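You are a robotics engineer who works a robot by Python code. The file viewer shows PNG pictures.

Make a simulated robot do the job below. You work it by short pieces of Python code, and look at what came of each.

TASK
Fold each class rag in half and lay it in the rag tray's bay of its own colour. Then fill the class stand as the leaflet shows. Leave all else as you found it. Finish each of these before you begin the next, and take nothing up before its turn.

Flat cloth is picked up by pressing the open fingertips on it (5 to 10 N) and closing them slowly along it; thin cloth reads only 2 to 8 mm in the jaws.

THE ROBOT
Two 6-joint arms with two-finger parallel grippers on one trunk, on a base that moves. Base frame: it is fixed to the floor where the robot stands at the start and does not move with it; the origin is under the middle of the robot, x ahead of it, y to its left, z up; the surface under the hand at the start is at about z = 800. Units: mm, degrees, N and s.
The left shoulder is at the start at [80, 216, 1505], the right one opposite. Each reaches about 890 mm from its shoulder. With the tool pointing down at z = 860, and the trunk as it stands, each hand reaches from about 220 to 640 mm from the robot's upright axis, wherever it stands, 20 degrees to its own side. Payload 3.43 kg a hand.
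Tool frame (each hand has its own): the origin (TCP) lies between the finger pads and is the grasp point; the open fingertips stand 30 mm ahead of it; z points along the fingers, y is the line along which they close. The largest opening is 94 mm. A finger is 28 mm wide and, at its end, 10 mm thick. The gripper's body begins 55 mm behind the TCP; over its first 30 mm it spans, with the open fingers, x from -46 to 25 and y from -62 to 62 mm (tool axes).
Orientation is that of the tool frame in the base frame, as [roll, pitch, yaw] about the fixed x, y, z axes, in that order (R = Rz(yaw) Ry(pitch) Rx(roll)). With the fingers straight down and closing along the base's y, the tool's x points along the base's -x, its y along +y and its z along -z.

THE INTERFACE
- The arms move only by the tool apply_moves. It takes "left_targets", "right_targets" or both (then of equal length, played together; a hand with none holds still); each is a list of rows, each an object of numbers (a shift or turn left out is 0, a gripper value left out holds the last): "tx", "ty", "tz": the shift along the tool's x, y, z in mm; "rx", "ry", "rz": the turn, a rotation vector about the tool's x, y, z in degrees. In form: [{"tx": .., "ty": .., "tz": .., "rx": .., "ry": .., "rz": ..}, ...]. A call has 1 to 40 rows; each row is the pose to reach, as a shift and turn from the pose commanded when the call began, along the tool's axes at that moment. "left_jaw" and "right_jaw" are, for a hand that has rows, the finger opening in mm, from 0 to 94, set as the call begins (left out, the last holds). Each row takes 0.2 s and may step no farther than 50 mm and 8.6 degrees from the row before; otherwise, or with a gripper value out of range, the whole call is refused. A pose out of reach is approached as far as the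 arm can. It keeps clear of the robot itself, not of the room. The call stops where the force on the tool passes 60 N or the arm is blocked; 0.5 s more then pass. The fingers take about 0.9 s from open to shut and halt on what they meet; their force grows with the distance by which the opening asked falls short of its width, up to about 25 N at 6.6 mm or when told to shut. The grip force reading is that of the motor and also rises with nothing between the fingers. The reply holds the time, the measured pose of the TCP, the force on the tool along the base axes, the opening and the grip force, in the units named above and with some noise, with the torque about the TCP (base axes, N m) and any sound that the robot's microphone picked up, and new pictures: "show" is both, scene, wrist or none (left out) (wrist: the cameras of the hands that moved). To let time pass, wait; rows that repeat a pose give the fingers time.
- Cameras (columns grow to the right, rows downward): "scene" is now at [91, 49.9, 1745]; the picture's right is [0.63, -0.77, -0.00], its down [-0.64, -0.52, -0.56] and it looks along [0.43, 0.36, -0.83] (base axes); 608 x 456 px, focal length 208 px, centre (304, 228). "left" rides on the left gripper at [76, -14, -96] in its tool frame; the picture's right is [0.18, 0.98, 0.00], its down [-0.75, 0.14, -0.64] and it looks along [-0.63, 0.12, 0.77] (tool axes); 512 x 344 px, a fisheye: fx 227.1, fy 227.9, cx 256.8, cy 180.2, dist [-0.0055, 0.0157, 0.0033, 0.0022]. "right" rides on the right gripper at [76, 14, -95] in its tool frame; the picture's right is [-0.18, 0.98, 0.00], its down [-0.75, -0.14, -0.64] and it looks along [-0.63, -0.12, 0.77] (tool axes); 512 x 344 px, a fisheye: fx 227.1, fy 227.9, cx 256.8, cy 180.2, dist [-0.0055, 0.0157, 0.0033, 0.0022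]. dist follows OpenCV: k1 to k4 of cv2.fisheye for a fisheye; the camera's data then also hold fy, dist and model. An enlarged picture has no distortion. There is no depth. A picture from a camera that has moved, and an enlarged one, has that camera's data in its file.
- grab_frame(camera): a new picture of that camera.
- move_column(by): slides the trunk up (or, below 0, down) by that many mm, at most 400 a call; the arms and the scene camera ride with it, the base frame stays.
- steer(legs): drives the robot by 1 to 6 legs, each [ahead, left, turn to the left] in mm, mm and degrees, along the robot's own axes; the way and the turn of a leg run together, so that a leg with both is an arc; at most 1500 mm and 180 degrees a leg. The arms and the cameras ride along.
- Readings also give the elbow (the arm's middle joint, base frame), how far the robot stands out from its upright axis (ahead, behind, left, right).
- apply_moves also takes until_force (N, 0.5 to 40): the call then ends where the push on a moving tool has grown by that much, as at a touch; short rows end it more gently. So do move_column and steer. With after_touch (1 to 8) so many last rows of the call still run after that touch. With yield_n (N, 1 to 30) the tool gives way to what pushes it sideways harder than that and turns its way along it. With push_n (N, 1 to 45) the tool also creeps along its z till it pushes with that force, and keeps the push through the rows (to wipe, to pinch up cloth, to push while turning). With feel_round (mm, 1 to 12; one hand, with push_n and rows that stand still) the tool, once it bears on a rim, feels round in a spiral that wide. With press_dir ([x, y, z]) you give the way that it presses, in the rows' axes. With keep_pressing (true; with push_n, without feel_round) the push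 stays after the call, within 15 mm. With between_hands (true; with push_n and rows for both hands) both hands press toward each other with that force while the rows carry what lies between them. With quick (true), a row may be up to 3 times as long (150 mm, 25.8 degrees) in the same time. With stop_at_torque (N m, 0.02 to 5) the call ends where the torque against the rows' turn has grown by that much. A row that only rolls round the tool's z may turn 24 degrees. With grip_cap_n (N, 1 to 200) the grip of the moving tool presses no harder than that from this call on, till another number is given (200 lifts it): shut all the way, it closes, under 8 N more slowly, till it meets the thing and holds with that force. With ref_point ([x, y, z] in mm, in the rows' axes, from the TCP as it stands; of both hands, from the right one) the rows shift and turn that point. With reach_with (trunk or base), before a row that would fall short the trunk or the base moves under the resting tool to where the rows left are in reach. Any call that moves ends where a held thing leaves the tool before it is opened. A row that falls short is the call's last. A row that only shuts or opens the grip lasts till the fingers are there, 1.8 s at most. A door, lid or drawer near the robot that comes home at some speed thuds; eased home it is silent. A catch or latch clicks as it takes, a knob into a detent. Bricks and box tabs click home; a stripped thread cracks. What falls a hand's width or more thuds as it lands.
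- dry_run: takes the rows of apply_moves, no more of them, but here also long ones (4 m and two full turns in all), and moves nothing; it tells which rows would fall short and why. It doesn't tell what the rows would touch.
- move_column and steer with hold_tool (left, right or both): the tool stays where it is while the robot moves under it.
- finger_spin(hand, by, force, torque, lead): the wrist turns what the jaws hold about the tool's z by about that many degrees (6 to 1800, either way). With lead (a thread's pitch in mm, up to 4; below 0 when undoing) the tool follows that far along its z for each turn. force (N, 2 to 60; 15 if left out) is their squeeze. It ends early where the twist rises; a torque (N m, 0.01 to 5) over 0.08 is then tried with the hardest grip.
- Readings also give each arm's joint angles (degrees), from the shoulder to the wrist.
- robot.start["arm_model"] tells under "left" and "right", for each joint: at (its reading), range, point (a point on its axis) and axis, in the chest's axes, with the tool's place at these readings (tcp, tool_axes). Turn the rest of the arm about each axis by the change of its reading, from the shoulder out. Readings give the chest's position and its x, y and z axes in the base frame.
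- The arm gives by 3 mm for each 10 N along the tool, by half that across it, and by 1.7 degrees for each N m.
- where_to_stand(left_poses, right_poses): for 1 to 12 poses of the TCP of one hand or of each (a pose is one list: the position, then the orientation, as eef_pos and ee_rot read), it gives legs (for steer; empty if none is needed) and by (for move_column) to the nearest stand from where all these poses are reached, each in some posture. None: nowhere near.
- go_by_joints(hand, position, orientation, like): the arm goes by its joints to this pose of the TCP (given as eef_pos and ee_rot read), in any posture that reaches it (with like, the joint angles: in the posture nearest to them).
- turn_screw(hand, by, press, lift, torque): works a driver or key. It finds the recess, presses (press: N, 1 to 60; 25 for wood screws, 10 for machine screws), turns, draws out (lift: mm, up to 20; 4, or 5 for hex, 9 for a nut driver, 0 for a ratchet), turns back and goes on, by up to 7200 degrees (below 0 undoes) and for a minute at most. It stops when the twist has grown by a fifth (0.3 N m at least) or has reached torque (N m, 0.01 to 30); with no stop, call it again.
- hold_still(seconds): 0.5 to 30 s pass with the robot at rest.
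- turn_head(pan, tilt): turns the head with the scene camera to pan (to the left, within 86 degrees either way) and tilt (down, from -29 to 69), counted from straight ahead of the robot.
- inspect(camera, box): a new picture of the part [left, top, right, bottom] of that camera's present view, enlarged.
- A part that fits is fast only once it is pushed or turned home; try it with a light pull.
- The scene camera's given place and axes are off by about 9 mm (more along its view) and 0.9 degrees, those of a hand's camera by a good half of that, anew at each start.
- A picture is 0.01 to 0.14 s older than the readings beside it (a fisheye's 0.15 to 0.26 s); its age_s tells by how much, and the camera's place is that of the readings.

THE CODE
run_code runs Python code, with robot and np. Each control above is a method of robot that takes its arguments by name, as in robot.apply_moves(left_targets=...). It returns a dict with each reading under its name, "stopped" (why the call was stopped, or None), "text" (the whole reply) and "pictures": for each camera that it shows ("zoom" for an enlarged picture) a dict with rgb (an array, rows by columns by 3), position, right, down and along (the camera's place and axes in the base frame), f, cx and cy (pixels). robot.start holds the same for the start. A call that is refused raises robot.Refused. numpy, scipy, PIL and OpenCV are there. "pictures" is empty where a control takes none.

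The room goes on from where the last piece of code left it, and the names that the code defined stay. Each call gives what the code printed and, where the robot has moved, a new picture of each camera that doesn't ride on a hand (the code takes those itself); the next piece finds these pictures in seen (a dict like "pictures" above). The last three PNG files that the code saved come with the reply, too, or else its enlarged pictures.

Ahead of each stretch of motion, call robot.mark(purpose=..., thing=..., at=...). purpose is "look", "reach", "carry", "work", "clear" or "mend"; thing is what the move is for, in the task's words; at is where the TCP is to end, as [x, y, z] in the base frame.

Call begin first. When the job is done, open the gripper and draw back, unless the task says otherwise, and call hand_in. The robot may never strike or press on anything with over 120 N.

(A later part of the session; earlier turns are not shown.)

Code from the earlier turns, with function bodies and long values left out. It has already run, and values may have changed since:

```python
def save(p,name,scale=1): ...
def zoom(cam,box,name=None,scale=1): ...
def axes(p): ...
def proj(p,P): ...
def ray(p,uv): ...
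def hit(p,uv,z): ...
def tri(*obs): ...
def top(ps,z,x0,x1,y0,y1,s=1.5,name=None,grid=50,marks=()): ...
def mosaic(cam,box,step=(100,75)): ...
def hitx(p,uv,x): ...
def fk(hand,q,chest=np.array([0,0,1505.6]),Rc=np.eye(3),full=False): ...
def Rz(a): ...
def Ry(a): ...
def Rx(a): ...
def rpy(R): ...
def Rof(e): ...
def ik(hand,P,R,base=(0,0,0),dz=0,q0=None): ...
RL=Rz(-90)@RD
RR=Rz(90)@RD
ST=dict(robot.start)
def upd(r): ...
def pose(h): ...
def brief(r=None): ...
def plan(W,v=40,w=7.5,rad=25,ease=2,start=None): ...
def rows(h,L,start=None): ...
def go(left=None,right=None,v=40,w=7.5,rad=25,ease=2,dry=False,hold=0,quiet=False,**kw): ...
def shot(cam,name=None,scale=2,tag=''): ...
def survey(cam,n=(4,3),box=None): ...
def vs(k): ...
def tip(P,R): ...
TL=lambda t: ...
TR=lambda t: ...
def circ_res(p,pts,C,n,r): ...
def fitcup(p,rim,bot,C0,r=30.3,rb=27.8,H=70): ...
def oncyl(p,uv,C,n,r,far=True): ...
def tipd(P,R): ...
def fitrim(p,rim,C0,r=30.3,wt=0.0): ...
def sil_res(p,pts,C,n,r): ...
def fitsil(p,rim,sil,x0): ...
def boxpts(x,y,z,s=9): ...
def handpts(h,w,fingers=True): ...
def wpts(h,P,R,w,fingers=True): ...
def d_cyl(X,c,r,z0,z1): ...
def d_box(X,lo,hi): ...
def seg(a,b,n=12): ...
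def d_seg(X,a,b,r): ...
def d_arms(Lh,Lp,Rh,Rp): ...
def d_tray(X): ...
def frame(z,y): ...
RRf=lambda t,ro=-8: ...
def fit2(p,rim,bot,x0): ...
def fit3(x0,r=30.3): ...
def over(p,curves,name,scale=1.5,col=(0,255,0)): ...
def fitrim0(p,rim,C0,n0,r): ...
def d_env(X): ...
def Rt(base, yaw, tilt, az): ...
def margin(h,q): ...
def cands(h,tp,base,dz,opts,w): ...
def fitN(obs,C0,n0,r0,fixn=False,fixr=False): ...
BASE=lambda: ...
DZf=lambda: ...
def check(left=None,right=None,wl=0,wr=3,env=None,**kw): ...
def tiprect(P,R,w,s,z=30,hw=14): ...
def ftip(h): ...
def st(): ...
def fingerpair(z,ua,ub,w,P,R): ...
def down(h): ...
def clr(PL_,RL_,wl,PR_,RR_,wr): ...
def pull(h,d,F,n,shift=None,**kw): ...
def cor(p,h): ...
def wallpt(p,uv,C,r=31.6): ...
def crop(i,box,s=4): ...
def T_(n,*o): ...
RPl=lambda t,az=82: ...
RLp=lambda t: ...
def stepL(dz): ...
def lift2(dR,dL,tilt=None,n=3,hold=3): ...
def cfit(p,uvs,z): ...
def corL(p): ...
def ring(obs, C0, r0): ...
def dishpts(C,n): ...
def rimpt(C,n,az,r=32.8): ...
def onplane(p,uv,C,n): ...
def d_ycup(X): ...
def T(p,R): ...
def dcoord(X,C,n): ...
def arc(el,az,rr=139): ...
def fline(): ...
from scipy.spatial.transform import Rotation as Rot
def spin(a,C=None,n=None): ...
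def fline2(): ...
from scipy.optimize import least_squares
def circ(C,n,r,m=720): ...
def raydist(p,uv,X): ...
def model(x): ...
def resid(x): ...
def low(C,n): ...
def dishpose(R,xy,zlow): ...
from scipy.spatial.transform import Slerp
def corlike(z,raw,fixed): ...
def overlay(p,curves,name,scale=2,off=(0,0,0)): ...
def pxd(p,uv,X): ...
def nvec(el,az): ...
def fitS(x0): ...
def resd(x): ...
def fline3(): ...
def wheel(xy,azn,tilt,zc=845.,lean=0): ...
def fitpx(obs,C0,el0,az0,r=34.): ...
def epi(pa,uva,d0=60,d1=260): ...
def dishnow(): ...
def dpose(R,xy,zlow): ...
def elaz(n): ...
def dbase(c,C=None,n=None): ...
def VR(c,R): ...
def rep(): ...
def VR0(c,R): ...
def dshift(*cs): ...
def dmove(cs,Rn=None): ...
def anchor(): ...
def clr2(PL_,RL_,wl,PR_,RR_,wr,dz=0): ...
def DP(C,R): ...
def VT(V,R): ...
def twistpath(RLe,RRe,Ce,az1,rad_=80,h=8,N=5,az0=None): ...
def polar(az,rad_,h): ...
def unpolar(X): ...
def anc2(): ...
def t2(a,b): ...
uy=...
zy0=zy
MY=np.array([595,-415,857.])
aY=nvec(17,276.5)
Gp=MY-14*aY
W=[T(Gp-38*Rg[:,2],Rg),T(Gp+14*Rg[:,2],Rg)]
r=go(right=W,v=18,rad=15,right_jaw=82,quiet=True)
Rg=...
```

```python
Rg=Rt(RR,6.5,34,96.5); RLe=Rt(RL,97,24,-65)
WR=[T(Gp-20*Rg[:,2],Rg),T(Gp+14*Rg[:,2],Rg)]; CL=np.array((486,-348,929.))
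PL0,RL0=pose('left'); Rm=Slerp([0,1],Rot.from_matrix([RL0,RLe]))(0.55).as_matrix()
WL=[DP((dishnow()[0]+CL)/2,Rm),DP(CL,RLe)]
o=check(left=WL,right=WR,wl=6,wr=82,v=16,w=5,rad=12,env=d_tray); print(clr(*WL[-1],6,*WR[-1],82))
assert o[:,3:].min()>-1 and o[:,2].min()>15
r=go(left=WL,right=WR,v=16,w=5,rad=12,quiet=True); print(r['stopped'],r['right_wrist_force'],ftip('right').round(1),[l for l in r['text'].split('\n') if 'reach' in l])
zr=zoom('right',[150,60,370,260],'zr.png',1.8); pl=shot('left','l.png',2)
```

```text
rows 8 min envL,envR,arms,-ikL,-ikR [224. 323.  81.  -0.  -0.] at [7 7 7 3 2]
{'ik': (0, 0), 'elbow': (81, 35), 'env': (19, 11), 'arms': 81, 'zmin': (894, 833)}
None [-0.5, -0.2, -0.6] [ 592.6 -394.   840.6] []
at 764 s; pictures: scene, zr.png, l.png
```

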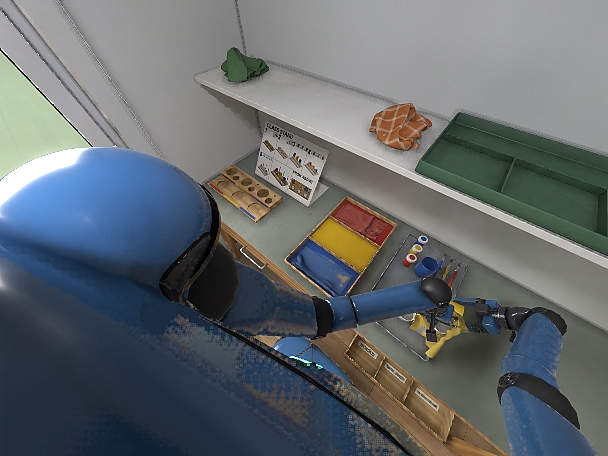

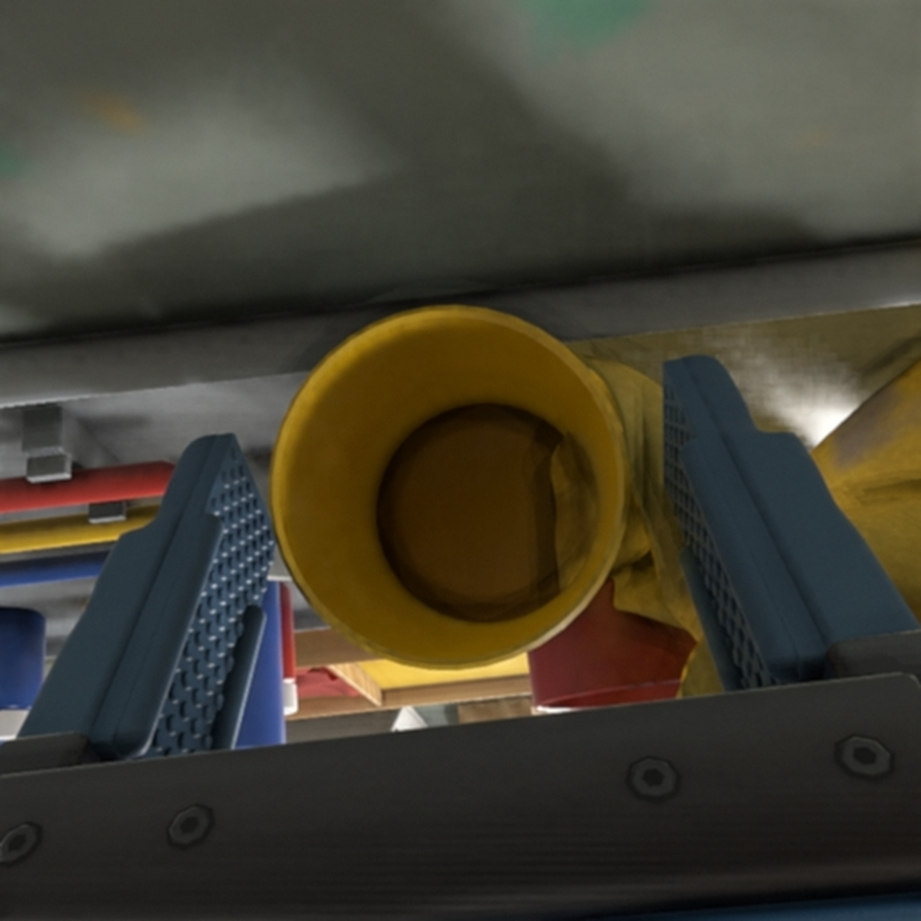

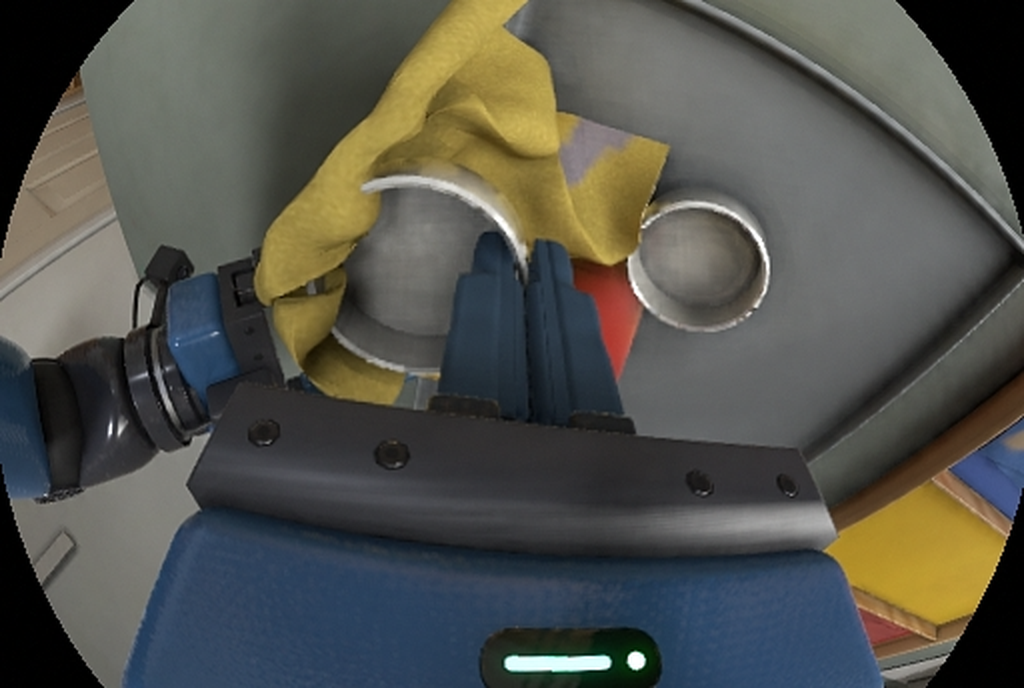

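```python
P,R=pose('right'); r=go(right=[(P,R)],hold=3,right_jaw=0,grip_cap_n=8,quiet=True); print(r['right_gripper_width'],r['right_grip_force'],r['left_gripper_width'],r['left_grip_force'])
P,R=pose('right'); gT=R.T@(Gp-P); aT=R.T@aY
def cupP(g,R): return (np.array(g,float)-R@gT,R)
def cupnow():
    P,R=pose('right'); a=R@aT; return P+R@gT+14*a,a
W=[cupP((592,-412,875),Rt(RR,6.5,22,96.5)),cupP((590,-436,893),Rt(RR,6.5,3,96.5)),cupP((588,-451,882),Rt(RR,6.5,-20,96.5))]
o=check(right=W,wl=6,wr=60,v=14,w=6,rad=10,env=d_tray)
assert o[:,3:].min()>-1 and o[:,2].min()>12 and 52<r['right_gripper_width']<64
r=go(right=W,v=14,w=6,rad=10,hold=2,quiet=True,until_force=5); print(r['stopped'],r['right_gripper_width'],r['left_wrist_force'],r['right_wrist_force'])
M_,a_=cupnow(); print(M_.round(),elaz(a_),(M_-80*a_).round())
zr=zoom('right',[130,40,390,260],'zr.png',1.8); pl=shot('left','l.png',2)
```

```text
63.9 7.0 5.4 23.0
rows 11 min envL,envR,arms,-ikL,-ikR [224. 327.  17.  -0.  -0.] at [ 0  0 10  0  0]
None 63.9 [0.0, -0.6, -1.0] [0.0, -0.1, -0.1]
[ 590. -456.  897.] [ 71. 277.] [ 587. -430.  821.]
at 770 s; pictures: scene, zr.png, l.png
```

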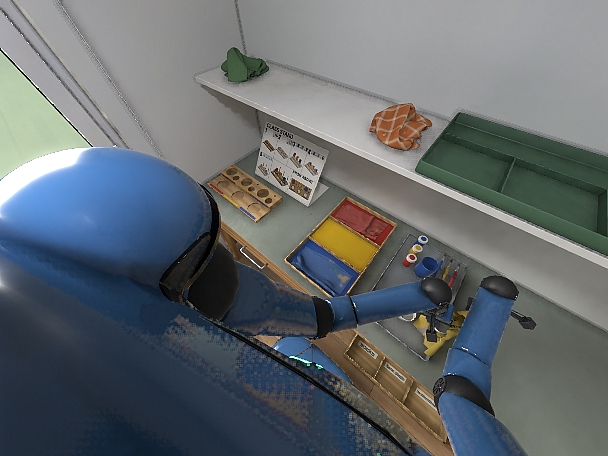

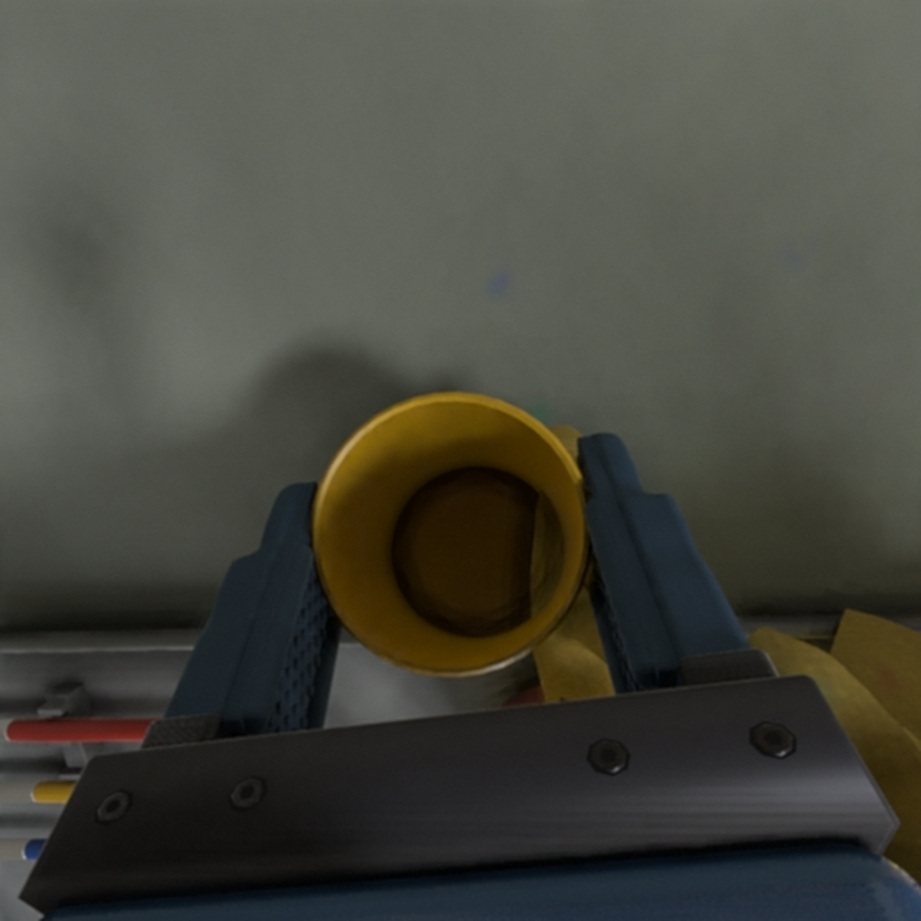

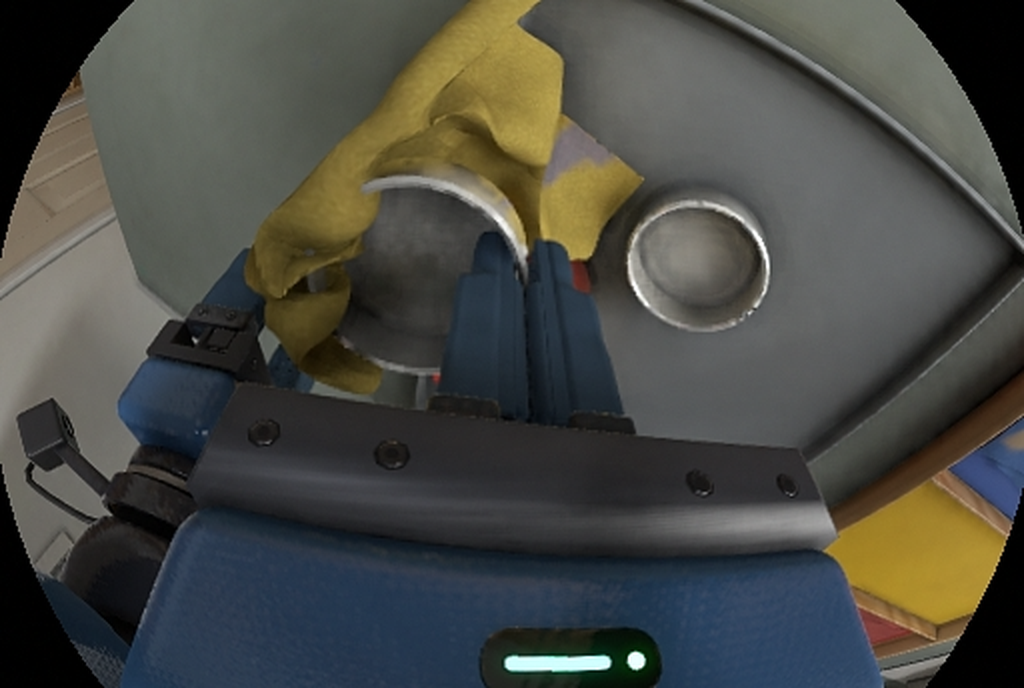

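```python
zrc=cor(zr,'right')
uy3=np.array([(313,530),(328,462),(378,411),(450,392),(520,410),(570,460),(588,530),(572,597),(522,654),(450,676),(380,657),(330,598)])/1.8
for rr in(30,32.3):
    x,e=fitpx([(zrc,uy3)],M_,71,277,r=rr); print(rr,x.round(1),e.round(1))
x,e=fitpx([(zy0,uy),(cor(zoom('right',[170,60,350,240]),'right') if 0 else zy0,uy)],MY,17,277,r=32.3); print('old',x.round(1))
ps=zoom('scene',[400,280,490,370],'s.png',1.7); zl=zoom('left',[110,90,330,230],'zl.png',1.8)
```

```text
30 [ 591.7 -456.5  893.1   71.6  300. ] 1.2
32.3 [ 592.5 -453.8  883.6   71.6  300. ] 1.2
old [ 599.2 -404.1  845.    18.8  279.1]
at 770 s; pictures: s.png, zl.png
```

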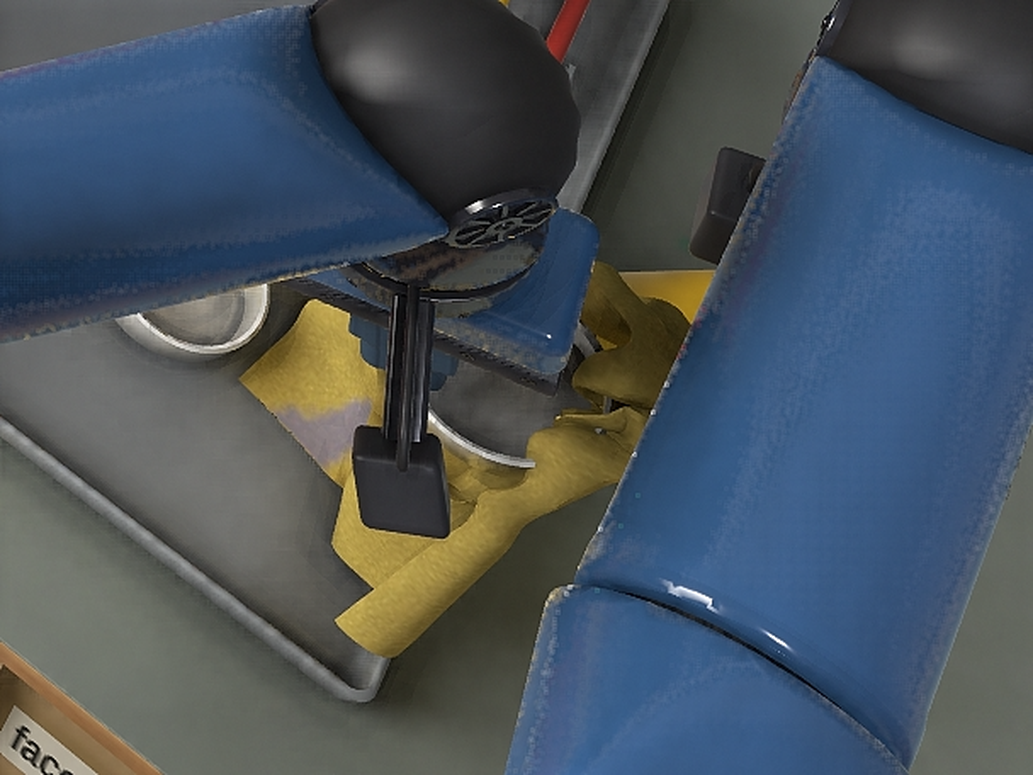

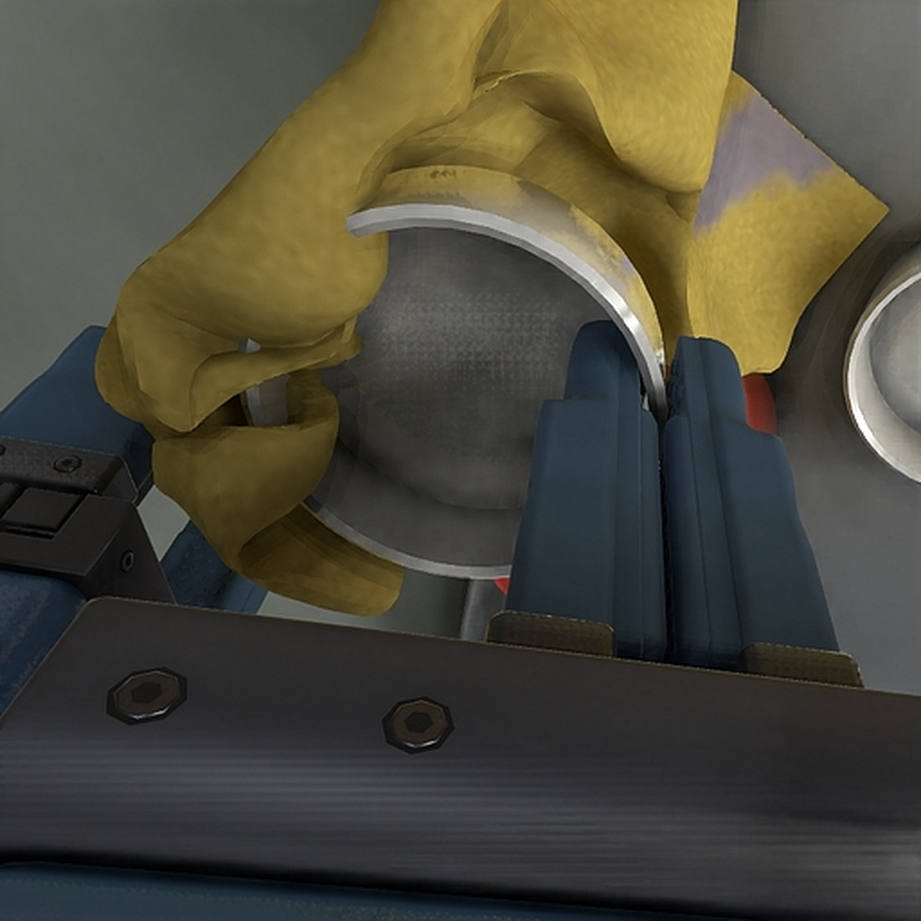

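```python
P,R=pose('right')
r=go(right=[(P+[0,0,-18],R)],v=4,quiet=True,until_force=2); print(r['stopped'],(pose('right')[0]-P).round(1),r['right_wrist_force'],r['right_gripper_width'])
P,R=pose('right')
r=go(right=[(P+[-7,6,3],R)],v=3,hold=2,right_jaw=88,quiet=True); print(r['stopped'],r['right_wrist_force'],r['right_gripper_width'])
zr=zoom('right',[130,40,390,260],'zr.png',1.8)
```

```text
stopped in row 5 (right hand): the force on the tool changed by as much as was asked; the commanded pose now lies on the row's line, as far along as the tool got [ 0.9 -0.2 -9.1] [-1.0, 0.5, 0.6] 63.9
None [0.7, -0.6, -1.1] 87.8
at 774 s; pictures: scene, zr.png
```

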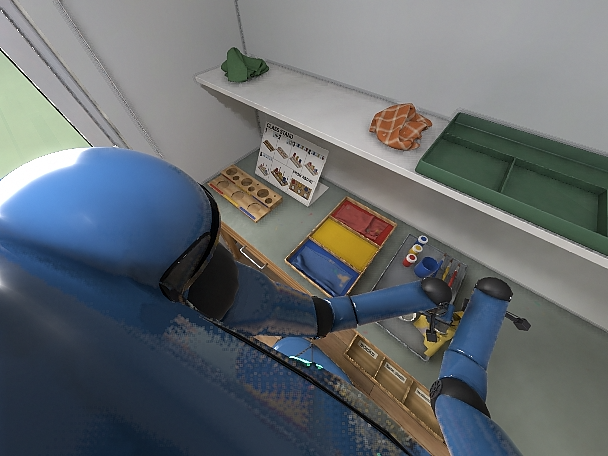

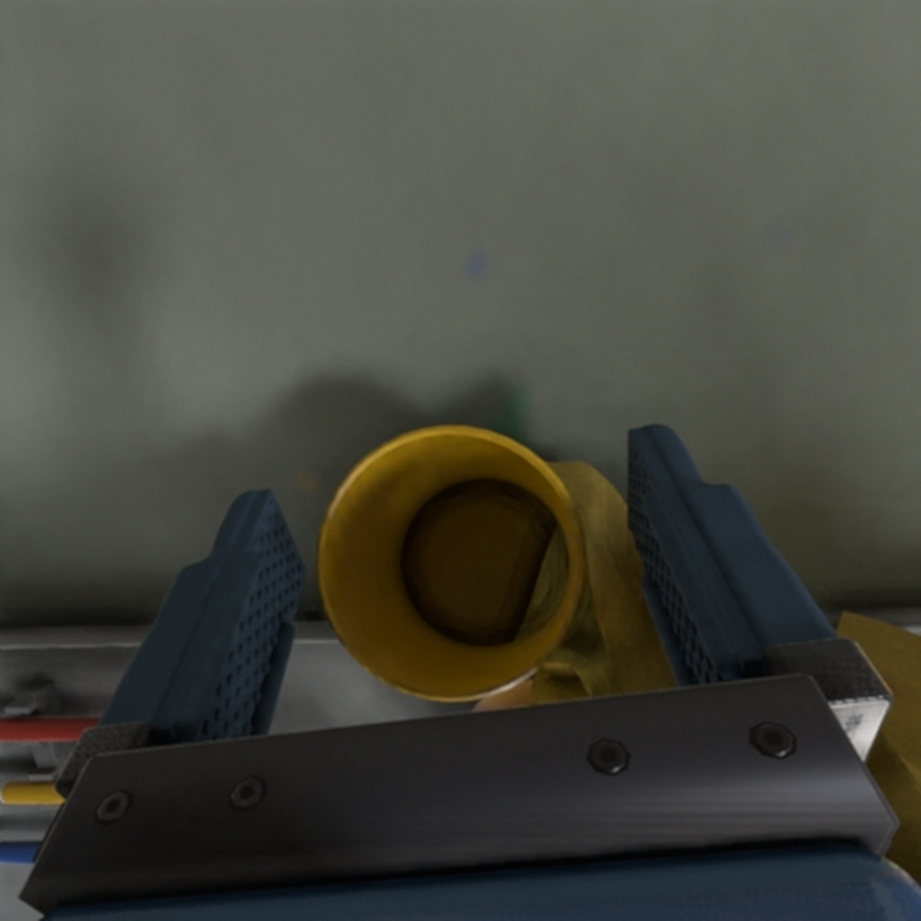

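```python
zrc=cor(zr,'right')
uy3=np.array([(319,560),(332,495),(380,443),(450,425),(520,442),(568,490),(585,560),(570,625),(522,680),(455,702),(385,685),(335,630)])/1.8
ub=np.array([(401,562),(420,505),(480,479),(530,490),(425,622),(480,645),(515,640)])/1.8
for rr in(30,31,32):
    x,e=fitpx([(zrc,uy3)],np.array([585,-445,880.]),75,290,r=rr); print(rr,x.round(1),e.round(1))
    M_=x[:3]
    def f(y): return pxd(zrc,ub,circ(M_-77*nvec(y[0],y[1]),nvec(y[0],y[1]),y[2],90))
    s=least_squares(f,[75,290,27.]); print('   axis from floor circle',s.x.round(1),np.abs(s.fun).max().round(1),(M_-80*nvec(*s.x[:2])).round(0))
```

```text
30 [ 584.4 -444.7  886.5   67.6  301.3] 1.2
   axis from floor circle [ 71.2 286.1  28.6] 0.9 [ 577. -420.  811.]
31 [ 584.8 -443.4  882.3   67.6  301.4] 1.2
   axis from floor circle [ 71.2 286.7  29.2] 0.9 [ 577. -419.  807.]
32 [ 585.2 -442.   878.2   67.6  301.4] 1.2
   axis from floor circle [ 71.1 287.3  29.8] 0.9 [ 577. -417.  802.]
at 774 s; pictures: none, as the robot has not moved
```

```python
MY=np.array([584.5,-444.3,885.]); aY=nvec(71,288); Gp=MY-10*aY
def rotto(a,b):
    ax=np.cross(a,b); return Rot.from_rotvec(ax/np.linalg.norm(ax)*np.arccos(a@b)).as_matrix()
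def gfix(R,a):  # smallest turn that makes the closing axis square to a
    y=R[:,1]-a*(R[:,1]@a); y/=np.linalg.norm(y); return rotto(R[:,1],y)@R
a1=nvec(84,135)
for yw,tl,az in [(35,32,115),(45,30,120),(40,38,115),(25,38,110)]:
    Rg=gfix(Rt(RR,yw,tl,az),aY); Wg=T(Gp+12*Rg[:,2],Rg); R1=rotto(aY,a1)@Rg; g1=np.array([575,-432,892.]); W1=T(g1+12*R1[:,2],R1)
    A=clr2(*pose('left'),6,*Wg,88); print((yw,tl,az),elaz(-Rg[:,2]),A['ik'],A['qr'],A['arms'],'| after',elaz(-R1[:,2]))
    for C_,RLe in [((486,-348,929),Rt(RL,97,24,-65)),((492,-340,1030),Rt(RL,110,20,-60))]:
        B=clr2(*DP(C_,RLe),6,*W1,62); print('     ',B['ik'],B['arms'],B['ql'])
```

```text
(35, 32, 115) [ 58. 295.] (0, 0) [18, 53, 0, 12, 23, -89, -149] 122 | after [ 82. 295.]
      (0, 0) 73 [-40, 20, 0, 80, 10, -79, 47]
      (0, 0) 27 [-41, 25, 0, 93, 7, -99, 63]
(45, 30, 120) [ 60. 298.] (0, 0) [18, 50, 0, 19, 20, -91, -156] 119 | after [ 84. 312.]
      (0, 0) 68 [-40, 20, 0, 80, 10, -79, 47]
      (0, 0) 21 [-41, 25, 0, 93, 7, -99, 63]
(40, 38, 115) [ 53. 299.] (0, 18) [19, 53, 0, 12, 24, -92, -153] 123 | after [ 77. 305.]
      (0, 0) 83 [-40, 20, 0, 80, 10, -79, 47]
      (0, 0) 34 [-41, 25, 0, 93, 7, -99, 63]
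(25, 38, 110) [ 52. 291.] (0, 11) [20, 52, 0, 12, 27, -91, -141] 114 | after [ 76. 285.]
      (0, 0) 80 [-40, 20, 0, 80, 10, -79, 47]
      (0, 0) 40 [-41, 25, 0, 93, 7, -99, 63]
at 774 s; pictures: none, as the robot has not moved
```

```python
Rg=gfix(Rt(RR,28,27,110),aY); P,R=pose('right')
Rm=Slerp([0,1],Rot.from_matrix([R,Rg]))(0.5).as_matrix()
W=[T(Gp+6*Rm[:,2],Rm),T(Gp+13*Rg[:,2],Rg)]
o=check(right=W,wl=6,wr=88,v=14,w=7,rad=8,env=d_tray); print(clr2(*pose('left'),6,*W[-1],88))
assert o[:,3:].min()>-1 and o[:,2].min()>12
r=go(right=W,v=14,w=7,rad=8,quiet=True); print(r['stopped'],r['right_wrist_force'],[l for l in r['text'].split('\n') if 'reach' in l])
zr=zoom('right',[130,40,390,260],'zr.png',1.8)
```

```text
rows 10 min envL,envR,arms,-ikL,-ikR [224. 336.  15.  -0.  -0.] at [0 0 0 0 4]
{'ik': (0, 0), 'ql': [-40, 21, 0, 79, 10, -78, 46], 'qr': [18, 40, 0, 40, 21, -97, -136], 'env': (17, -3), 'arms': 115}
None [0.5, 0.2, 0.1] []
at 776 s; pictures: scene, zr.png
```

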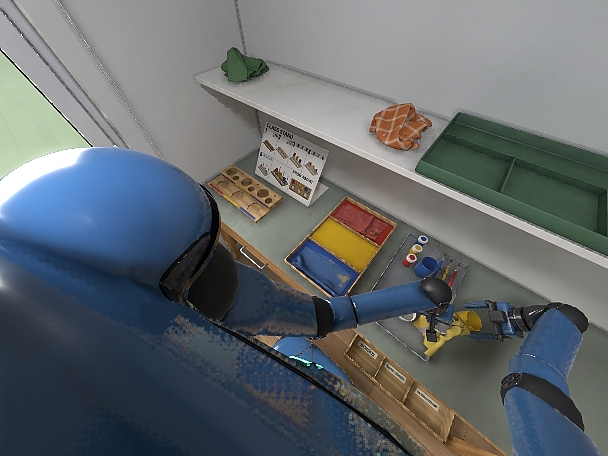

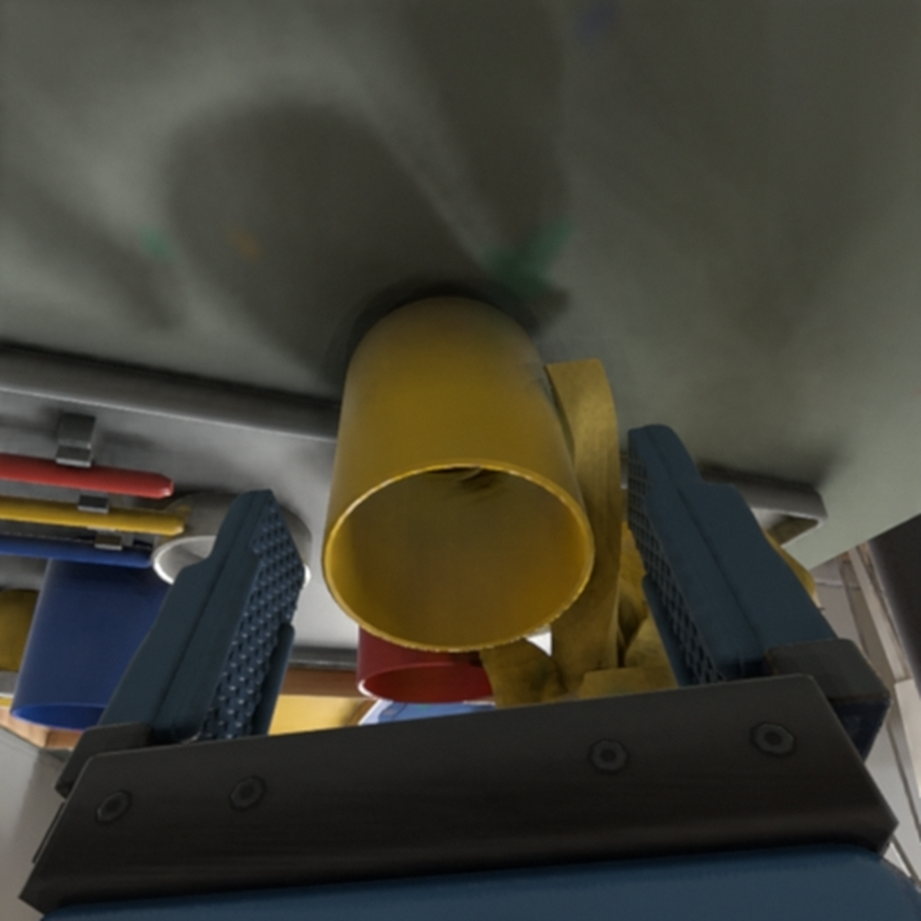

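```python
P,R=pose('right'); r=go(right=[(P,R)],hold=4,right_jaw=0,grip_cap_n=12,quiet=True); print(r['right_gripper_width'],r['right_grip_force'],r['left_gripper_width'])
P,R=pose('right'); gT=R.T@(Gp-P); aT=R.T@aY
def cupnow():
    P,R=pose('right'); a=R@aT; return P+R@gT+10*a,a
a1=nvec(86,125); R1=rotto(aY,a1)@R; W=[cupP((578,-428,893),R1)]
o=check(right=W,wl=6,wr=62,v=10,w=6,env=d_tray)
assert o[:,3:].min()>-1 and o[:,2].min()>12 and 56<r['right_gripper_width']<66
r=go(right=W,v=10,w=6,hold=2,quiet=True,until_force=5); print(r['stopped'],r['right_gripper_width'],r['left_wrist_force'],r['right_wrist_force'])
M_,a_=cupnow(); print(M_.round(),elaz(a_),(M_-80*a_).round())
zr=zoom('right',[130,40,390,260],'zr.png',1.8); pl=shot('left','l.png',2)
```

```text
62.9 11.6 5.4
rows 6 min envL,envR,arms,-ikL,-ikR [224. 347.  63.  -0.  -0.] at [0 5 5 0 1]
stopped in row 3 (right hand): the force on the tool changed by as much as was asked; the commanded pose now lies on the row's line, as far along as the tool got 62.9 [-0.8, -0.4, -0.5] [-0.6, -1.0, 0.1]
[ 586. -443.  884.] [ 73. 289.] [ 578. -421.  808.]
at 781 s; pictures: scene, zr.png, l.png
```

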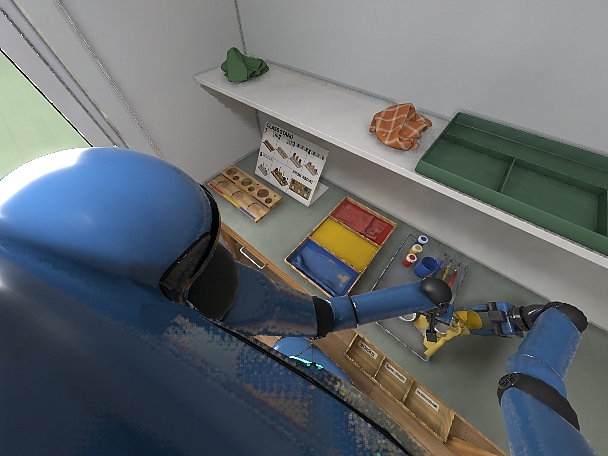

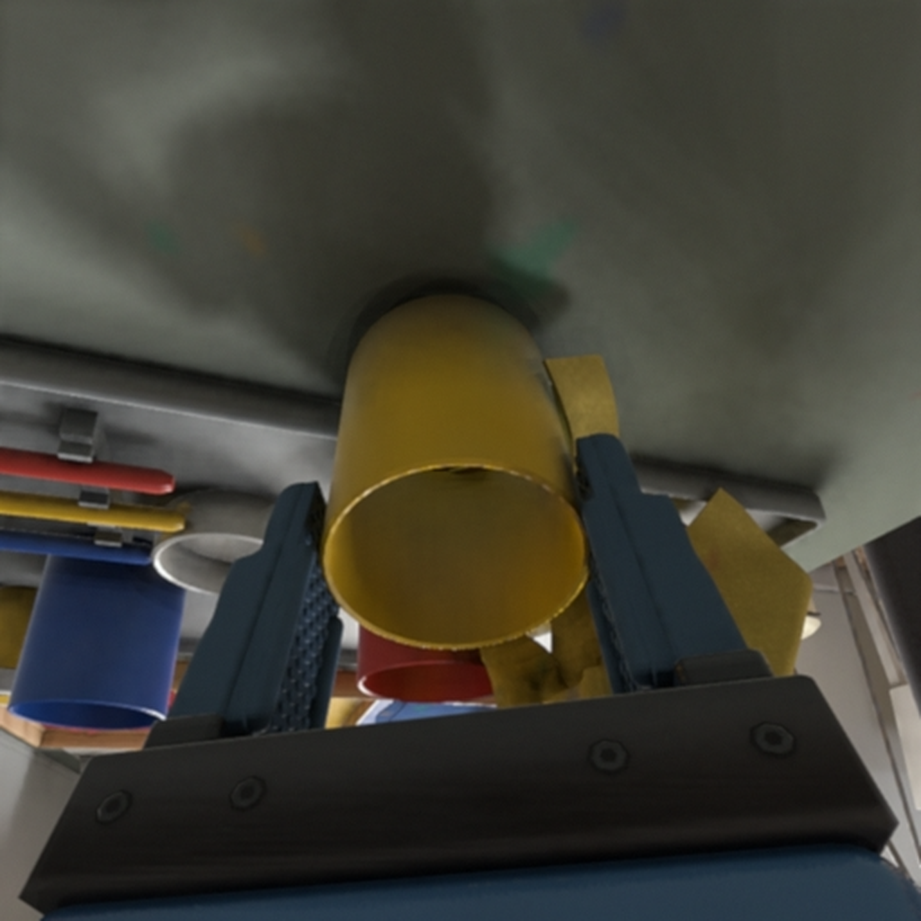

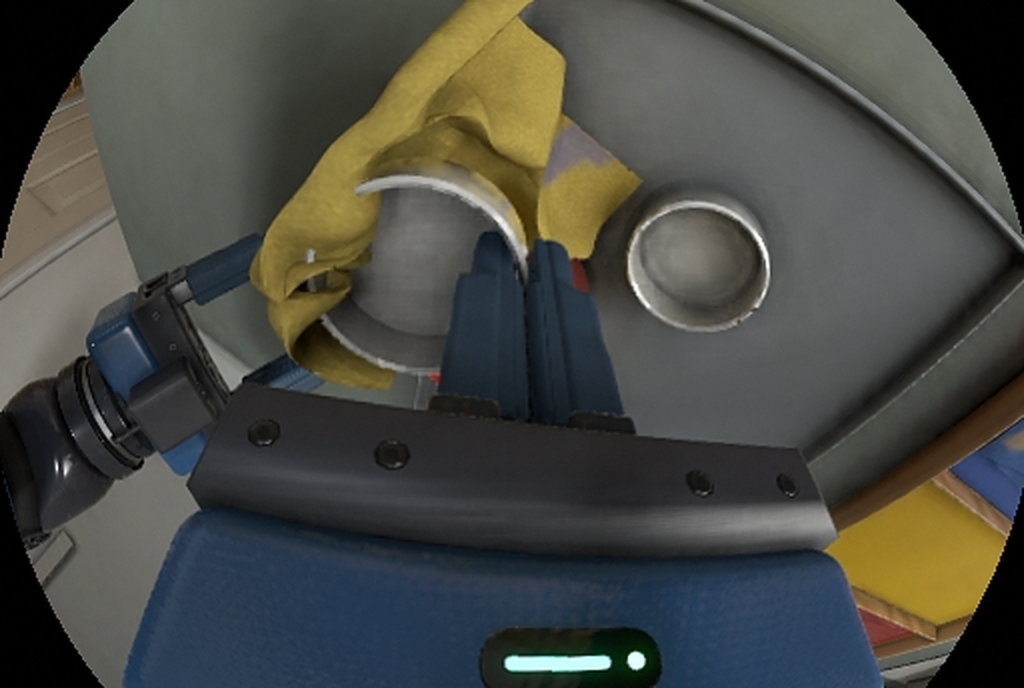

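```python
P,R=pose('right'); g0=P+R@gT; R1=rotto(R@aT,a1)@R
W=[cupP(g0+[-1,1,16],R),cupP((575,-425,902),R1)]
o=check(right=W,wl=6,wr=62,v=10,w=6,rad=5,env=d_tray)
assert o[:,3:].min()>-1 and o[:,2].min()>12
r=go(right=W,v=10,w=6,rad=5,hold=2,quiet=True,until_force=7); print(r['stopped'],r['right_gripper_width'],r['left_wrist_force'],r['right_wrist_force'])
M_,a_=cupnow(); print(M_.round(),elaz(a_),(M_-80*a_).round())
zr=zoom('right',[130,40,390,260],'zr.png',1.8); zl=zoom('left',[110,70,330,230],'zl.png',1.8)
```

```text
rows 8 min envL,envR,arms,-ikL,-ikR [224. 345.  57.  -0.  -0.] at [0 7 7 0 0]
None 62.9 [0.6, 0.8, -0.7] [0.6, 0.1, -0.4]
[ 575. -425.  912.] [ 86. 127.] [ 579. -430.  833.]
at 784 s; pictures: scene, zr.png, zl.png
```

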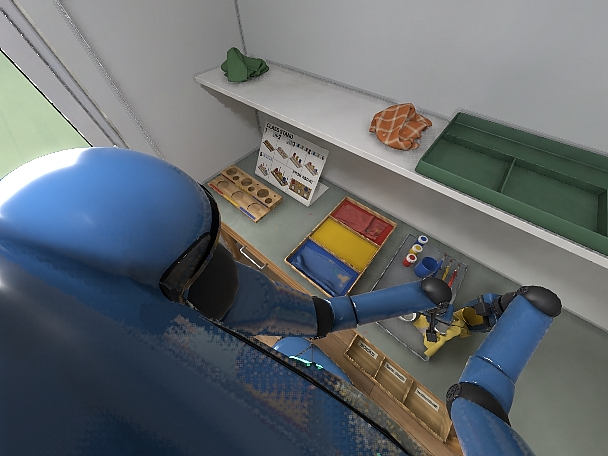

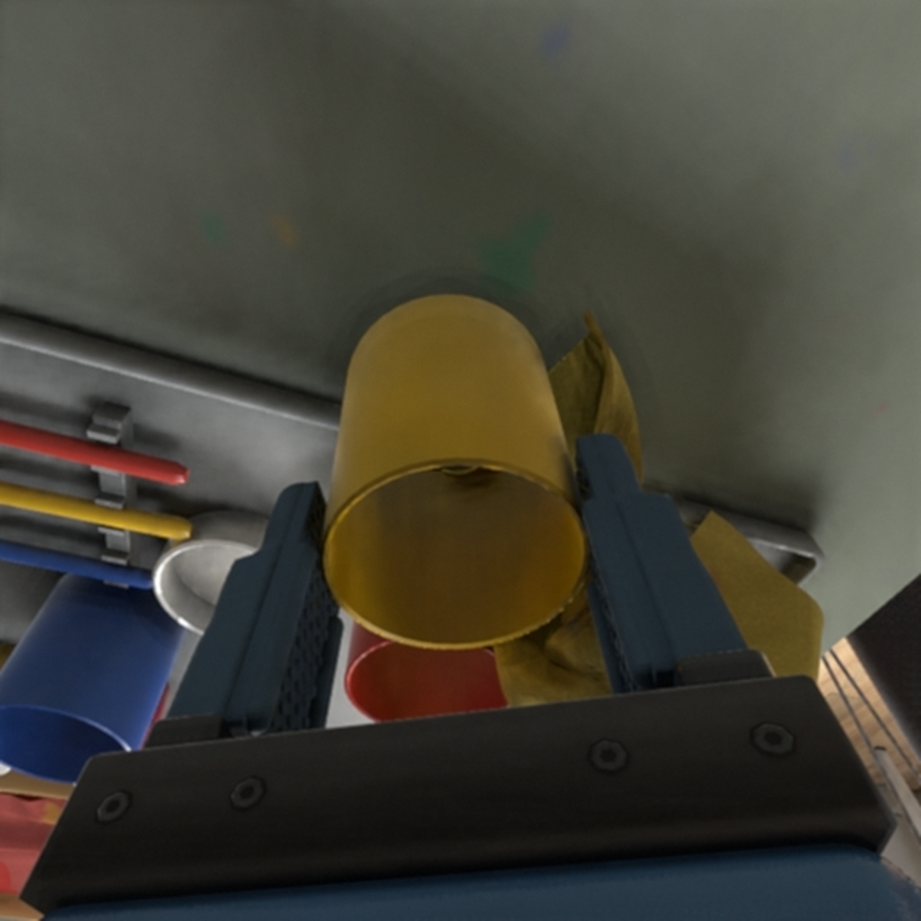

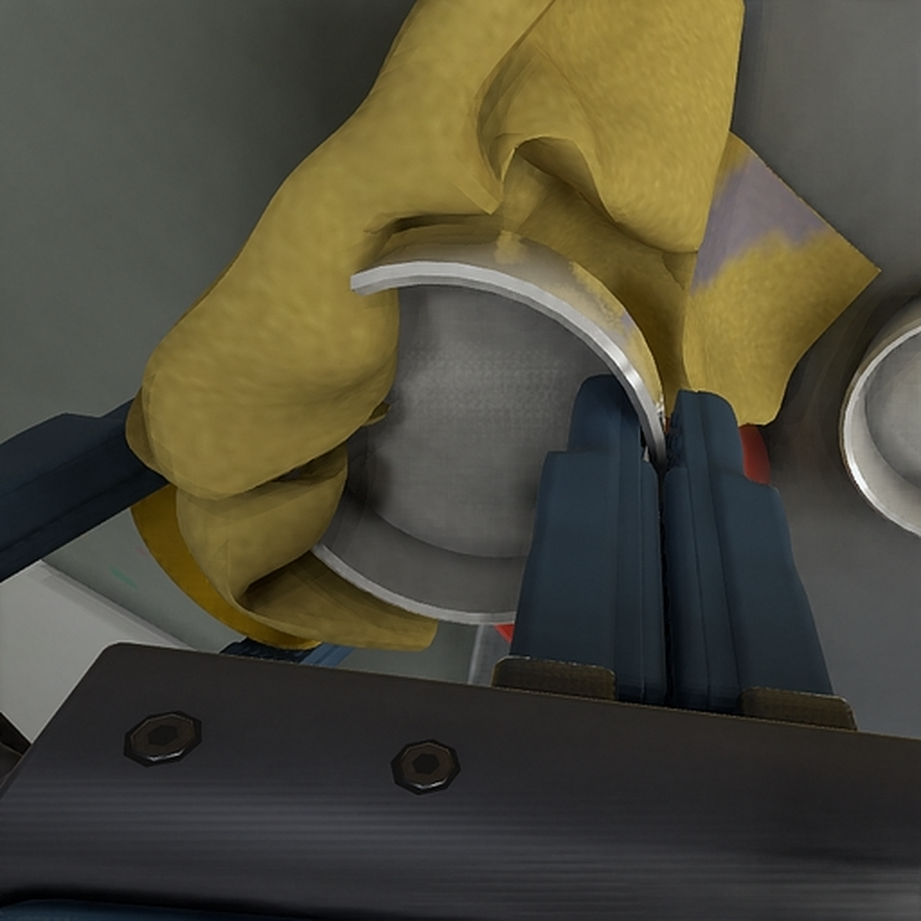

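```python
P,R=pose('right'); RLe=Rt(RL,102,20,-62)
WL=[DP((500,-335,970),RLe),DP((508,-315,1032),RLe)]; WR=[(P+[0,0,-8],R),(P+[0,0,-18],R)]
o=check(left=WL,right=WR,wl=6,wr=62,v=12,w=6,rad=15,env=d_tray)
assert o[:,3:].min()>-1 and o[:,2].min()>12
robot.mark(purpose='mend',thing='yellow rag',at=[float(v) for v in WL[-1][0].round()])
r=go(left=WL,right=WR,v=12,w=6,rad=15,hold=2,quiet=True,until_force=5); print(r['stopped'],[l for l in r['text'].split('\n') if 'reach' in l or 'sound' in l])
def rep2():
    r=robot.hold_still(seconds=0.5); upd(r); print('w',r['left_gripper_width'],r['right_gripper_width'],'FL',r['left_mean force'],'FR',r['right_mean force'],'MR',r['right_ft_torque'],'ML',r['left_ft_torque'],'dish',dishnow()[0].round())
rep2()
zr=zoom('right',[130,40,390,260],'zr.png',1.8); pl=shot('left','l.png',2); ps=zoom('scene',[400,280,500,380],'s.png',1.5)
```

```text
rows 12 min envL,envR,arms,-ikL,-ikR [225. 343.  45.  -0.  -0.] at [ 0 11  6  1  0]
stopped in row 10 (left hand): the force on the tool changed by as much as was asked; the commanded pose now lies on the row's line, as far along as the tool got []
w 5.7 61.8 FL [0.51, -1.2, -3.23] FR [-0.22, 1.48, 1.47] MR [0.04, 0.09, -0.01] ML [0.19, 0.01, 0.0] dish [ 505. -324. 1004.]
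at 790 s; pictures: scene, zr.png, l.png, s.png
```

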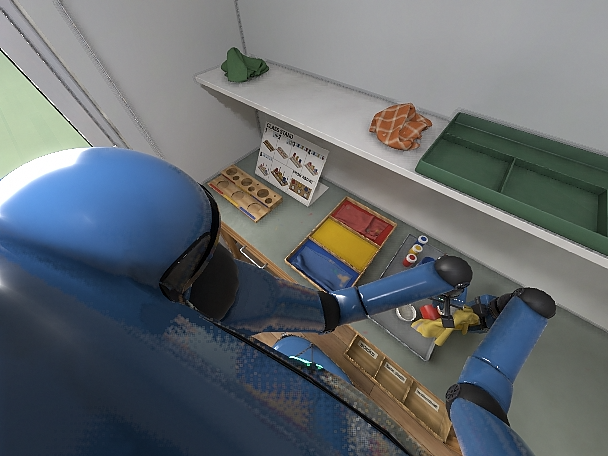

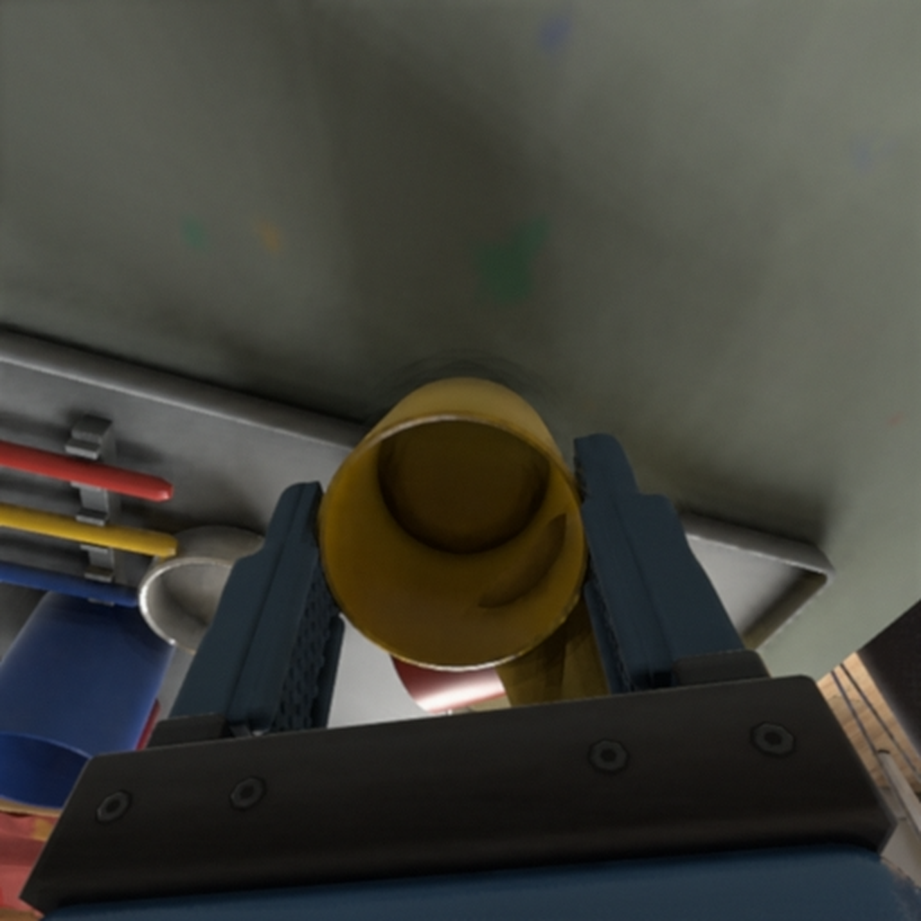

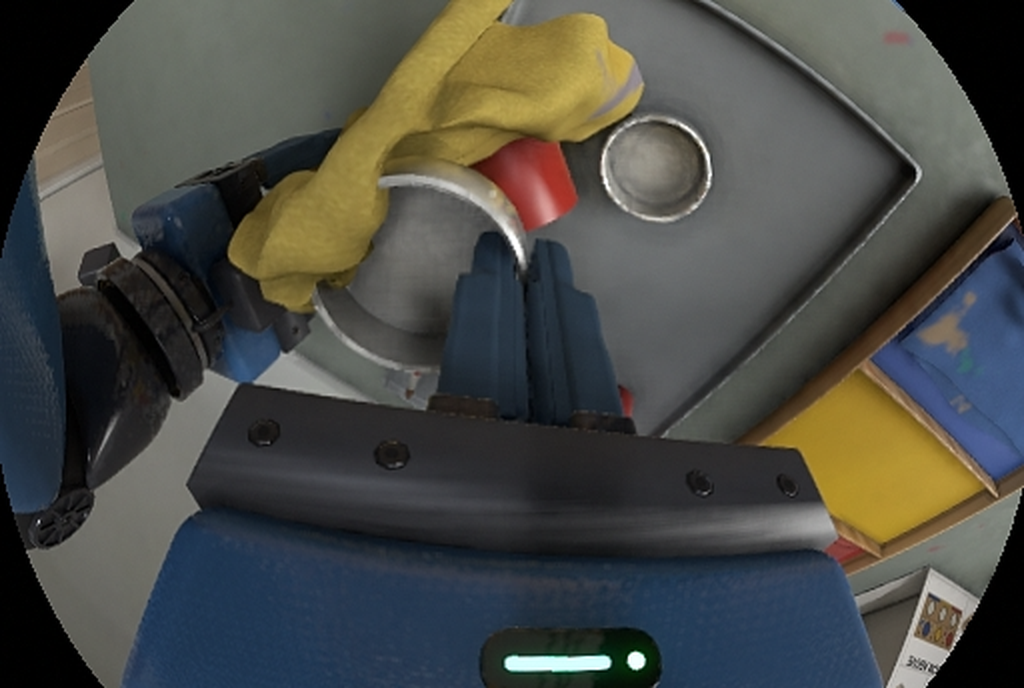

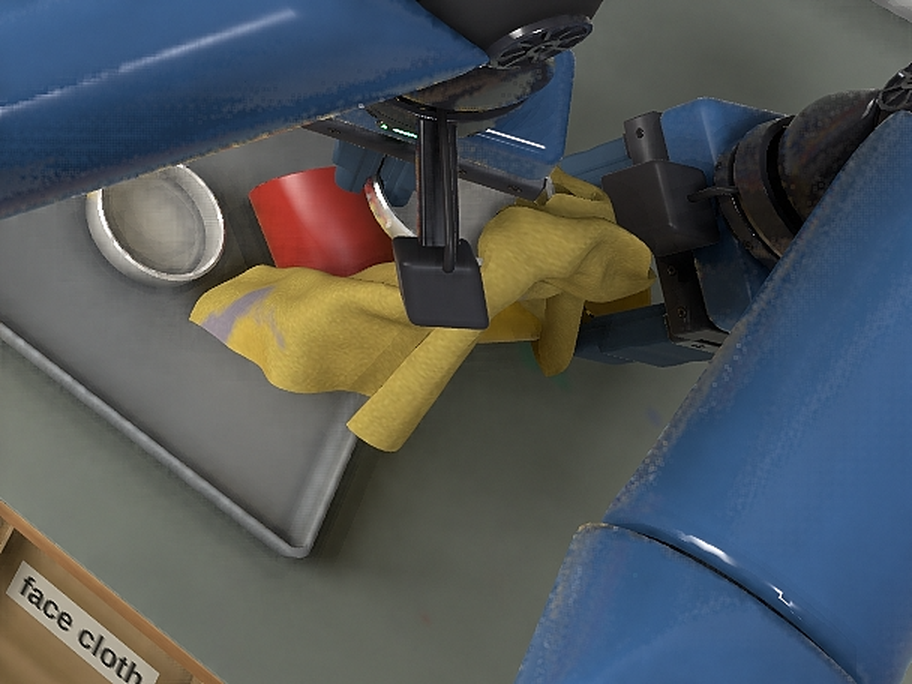

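```python
zl=zoom('left',[215,30,335,150],'zl.png',1.8); ps=zoom('scene',[412,295,452,335],'s.png',1.6)
zrc=cor(zr,'right')
uy3=np.array([(320,535),(335,478),(385,430),(450,413),(520,430),(568,478),(586,540),(572,600),(522,650),(455,668),(385,652),(335,600)])/1.8
x,e=fitpx([(zrc,uy3)],cupnow()[0],70,290,r=31.5); print(x.round(1),e.round(1)); M_=x[:3]
ub=np.array([(379,470),(395,520),(440,548),(490,548),(535,515),(548,470)])/1.8
s=least_squares(lambda y:pxd(zrc,ub,circ(M_-77*nvec(y[0],y[1]),nvec(y[0],y[1]),y[2],90)),[70,290,29.]); print(s.x.round(1),np.abs(s.fun).max().round(1),(M_-80*nvec(*s.x[:2])).round(0)); a_=nvec(*s.x[:2])
```

```text
[ 573.6 -419.8  891.6   65.7  291.3] 0.7
[ 69.1 296.1  29.8] 0.7 [ 561. -394.  817.]
at 790 s; pictures: zl.png, s.png
```

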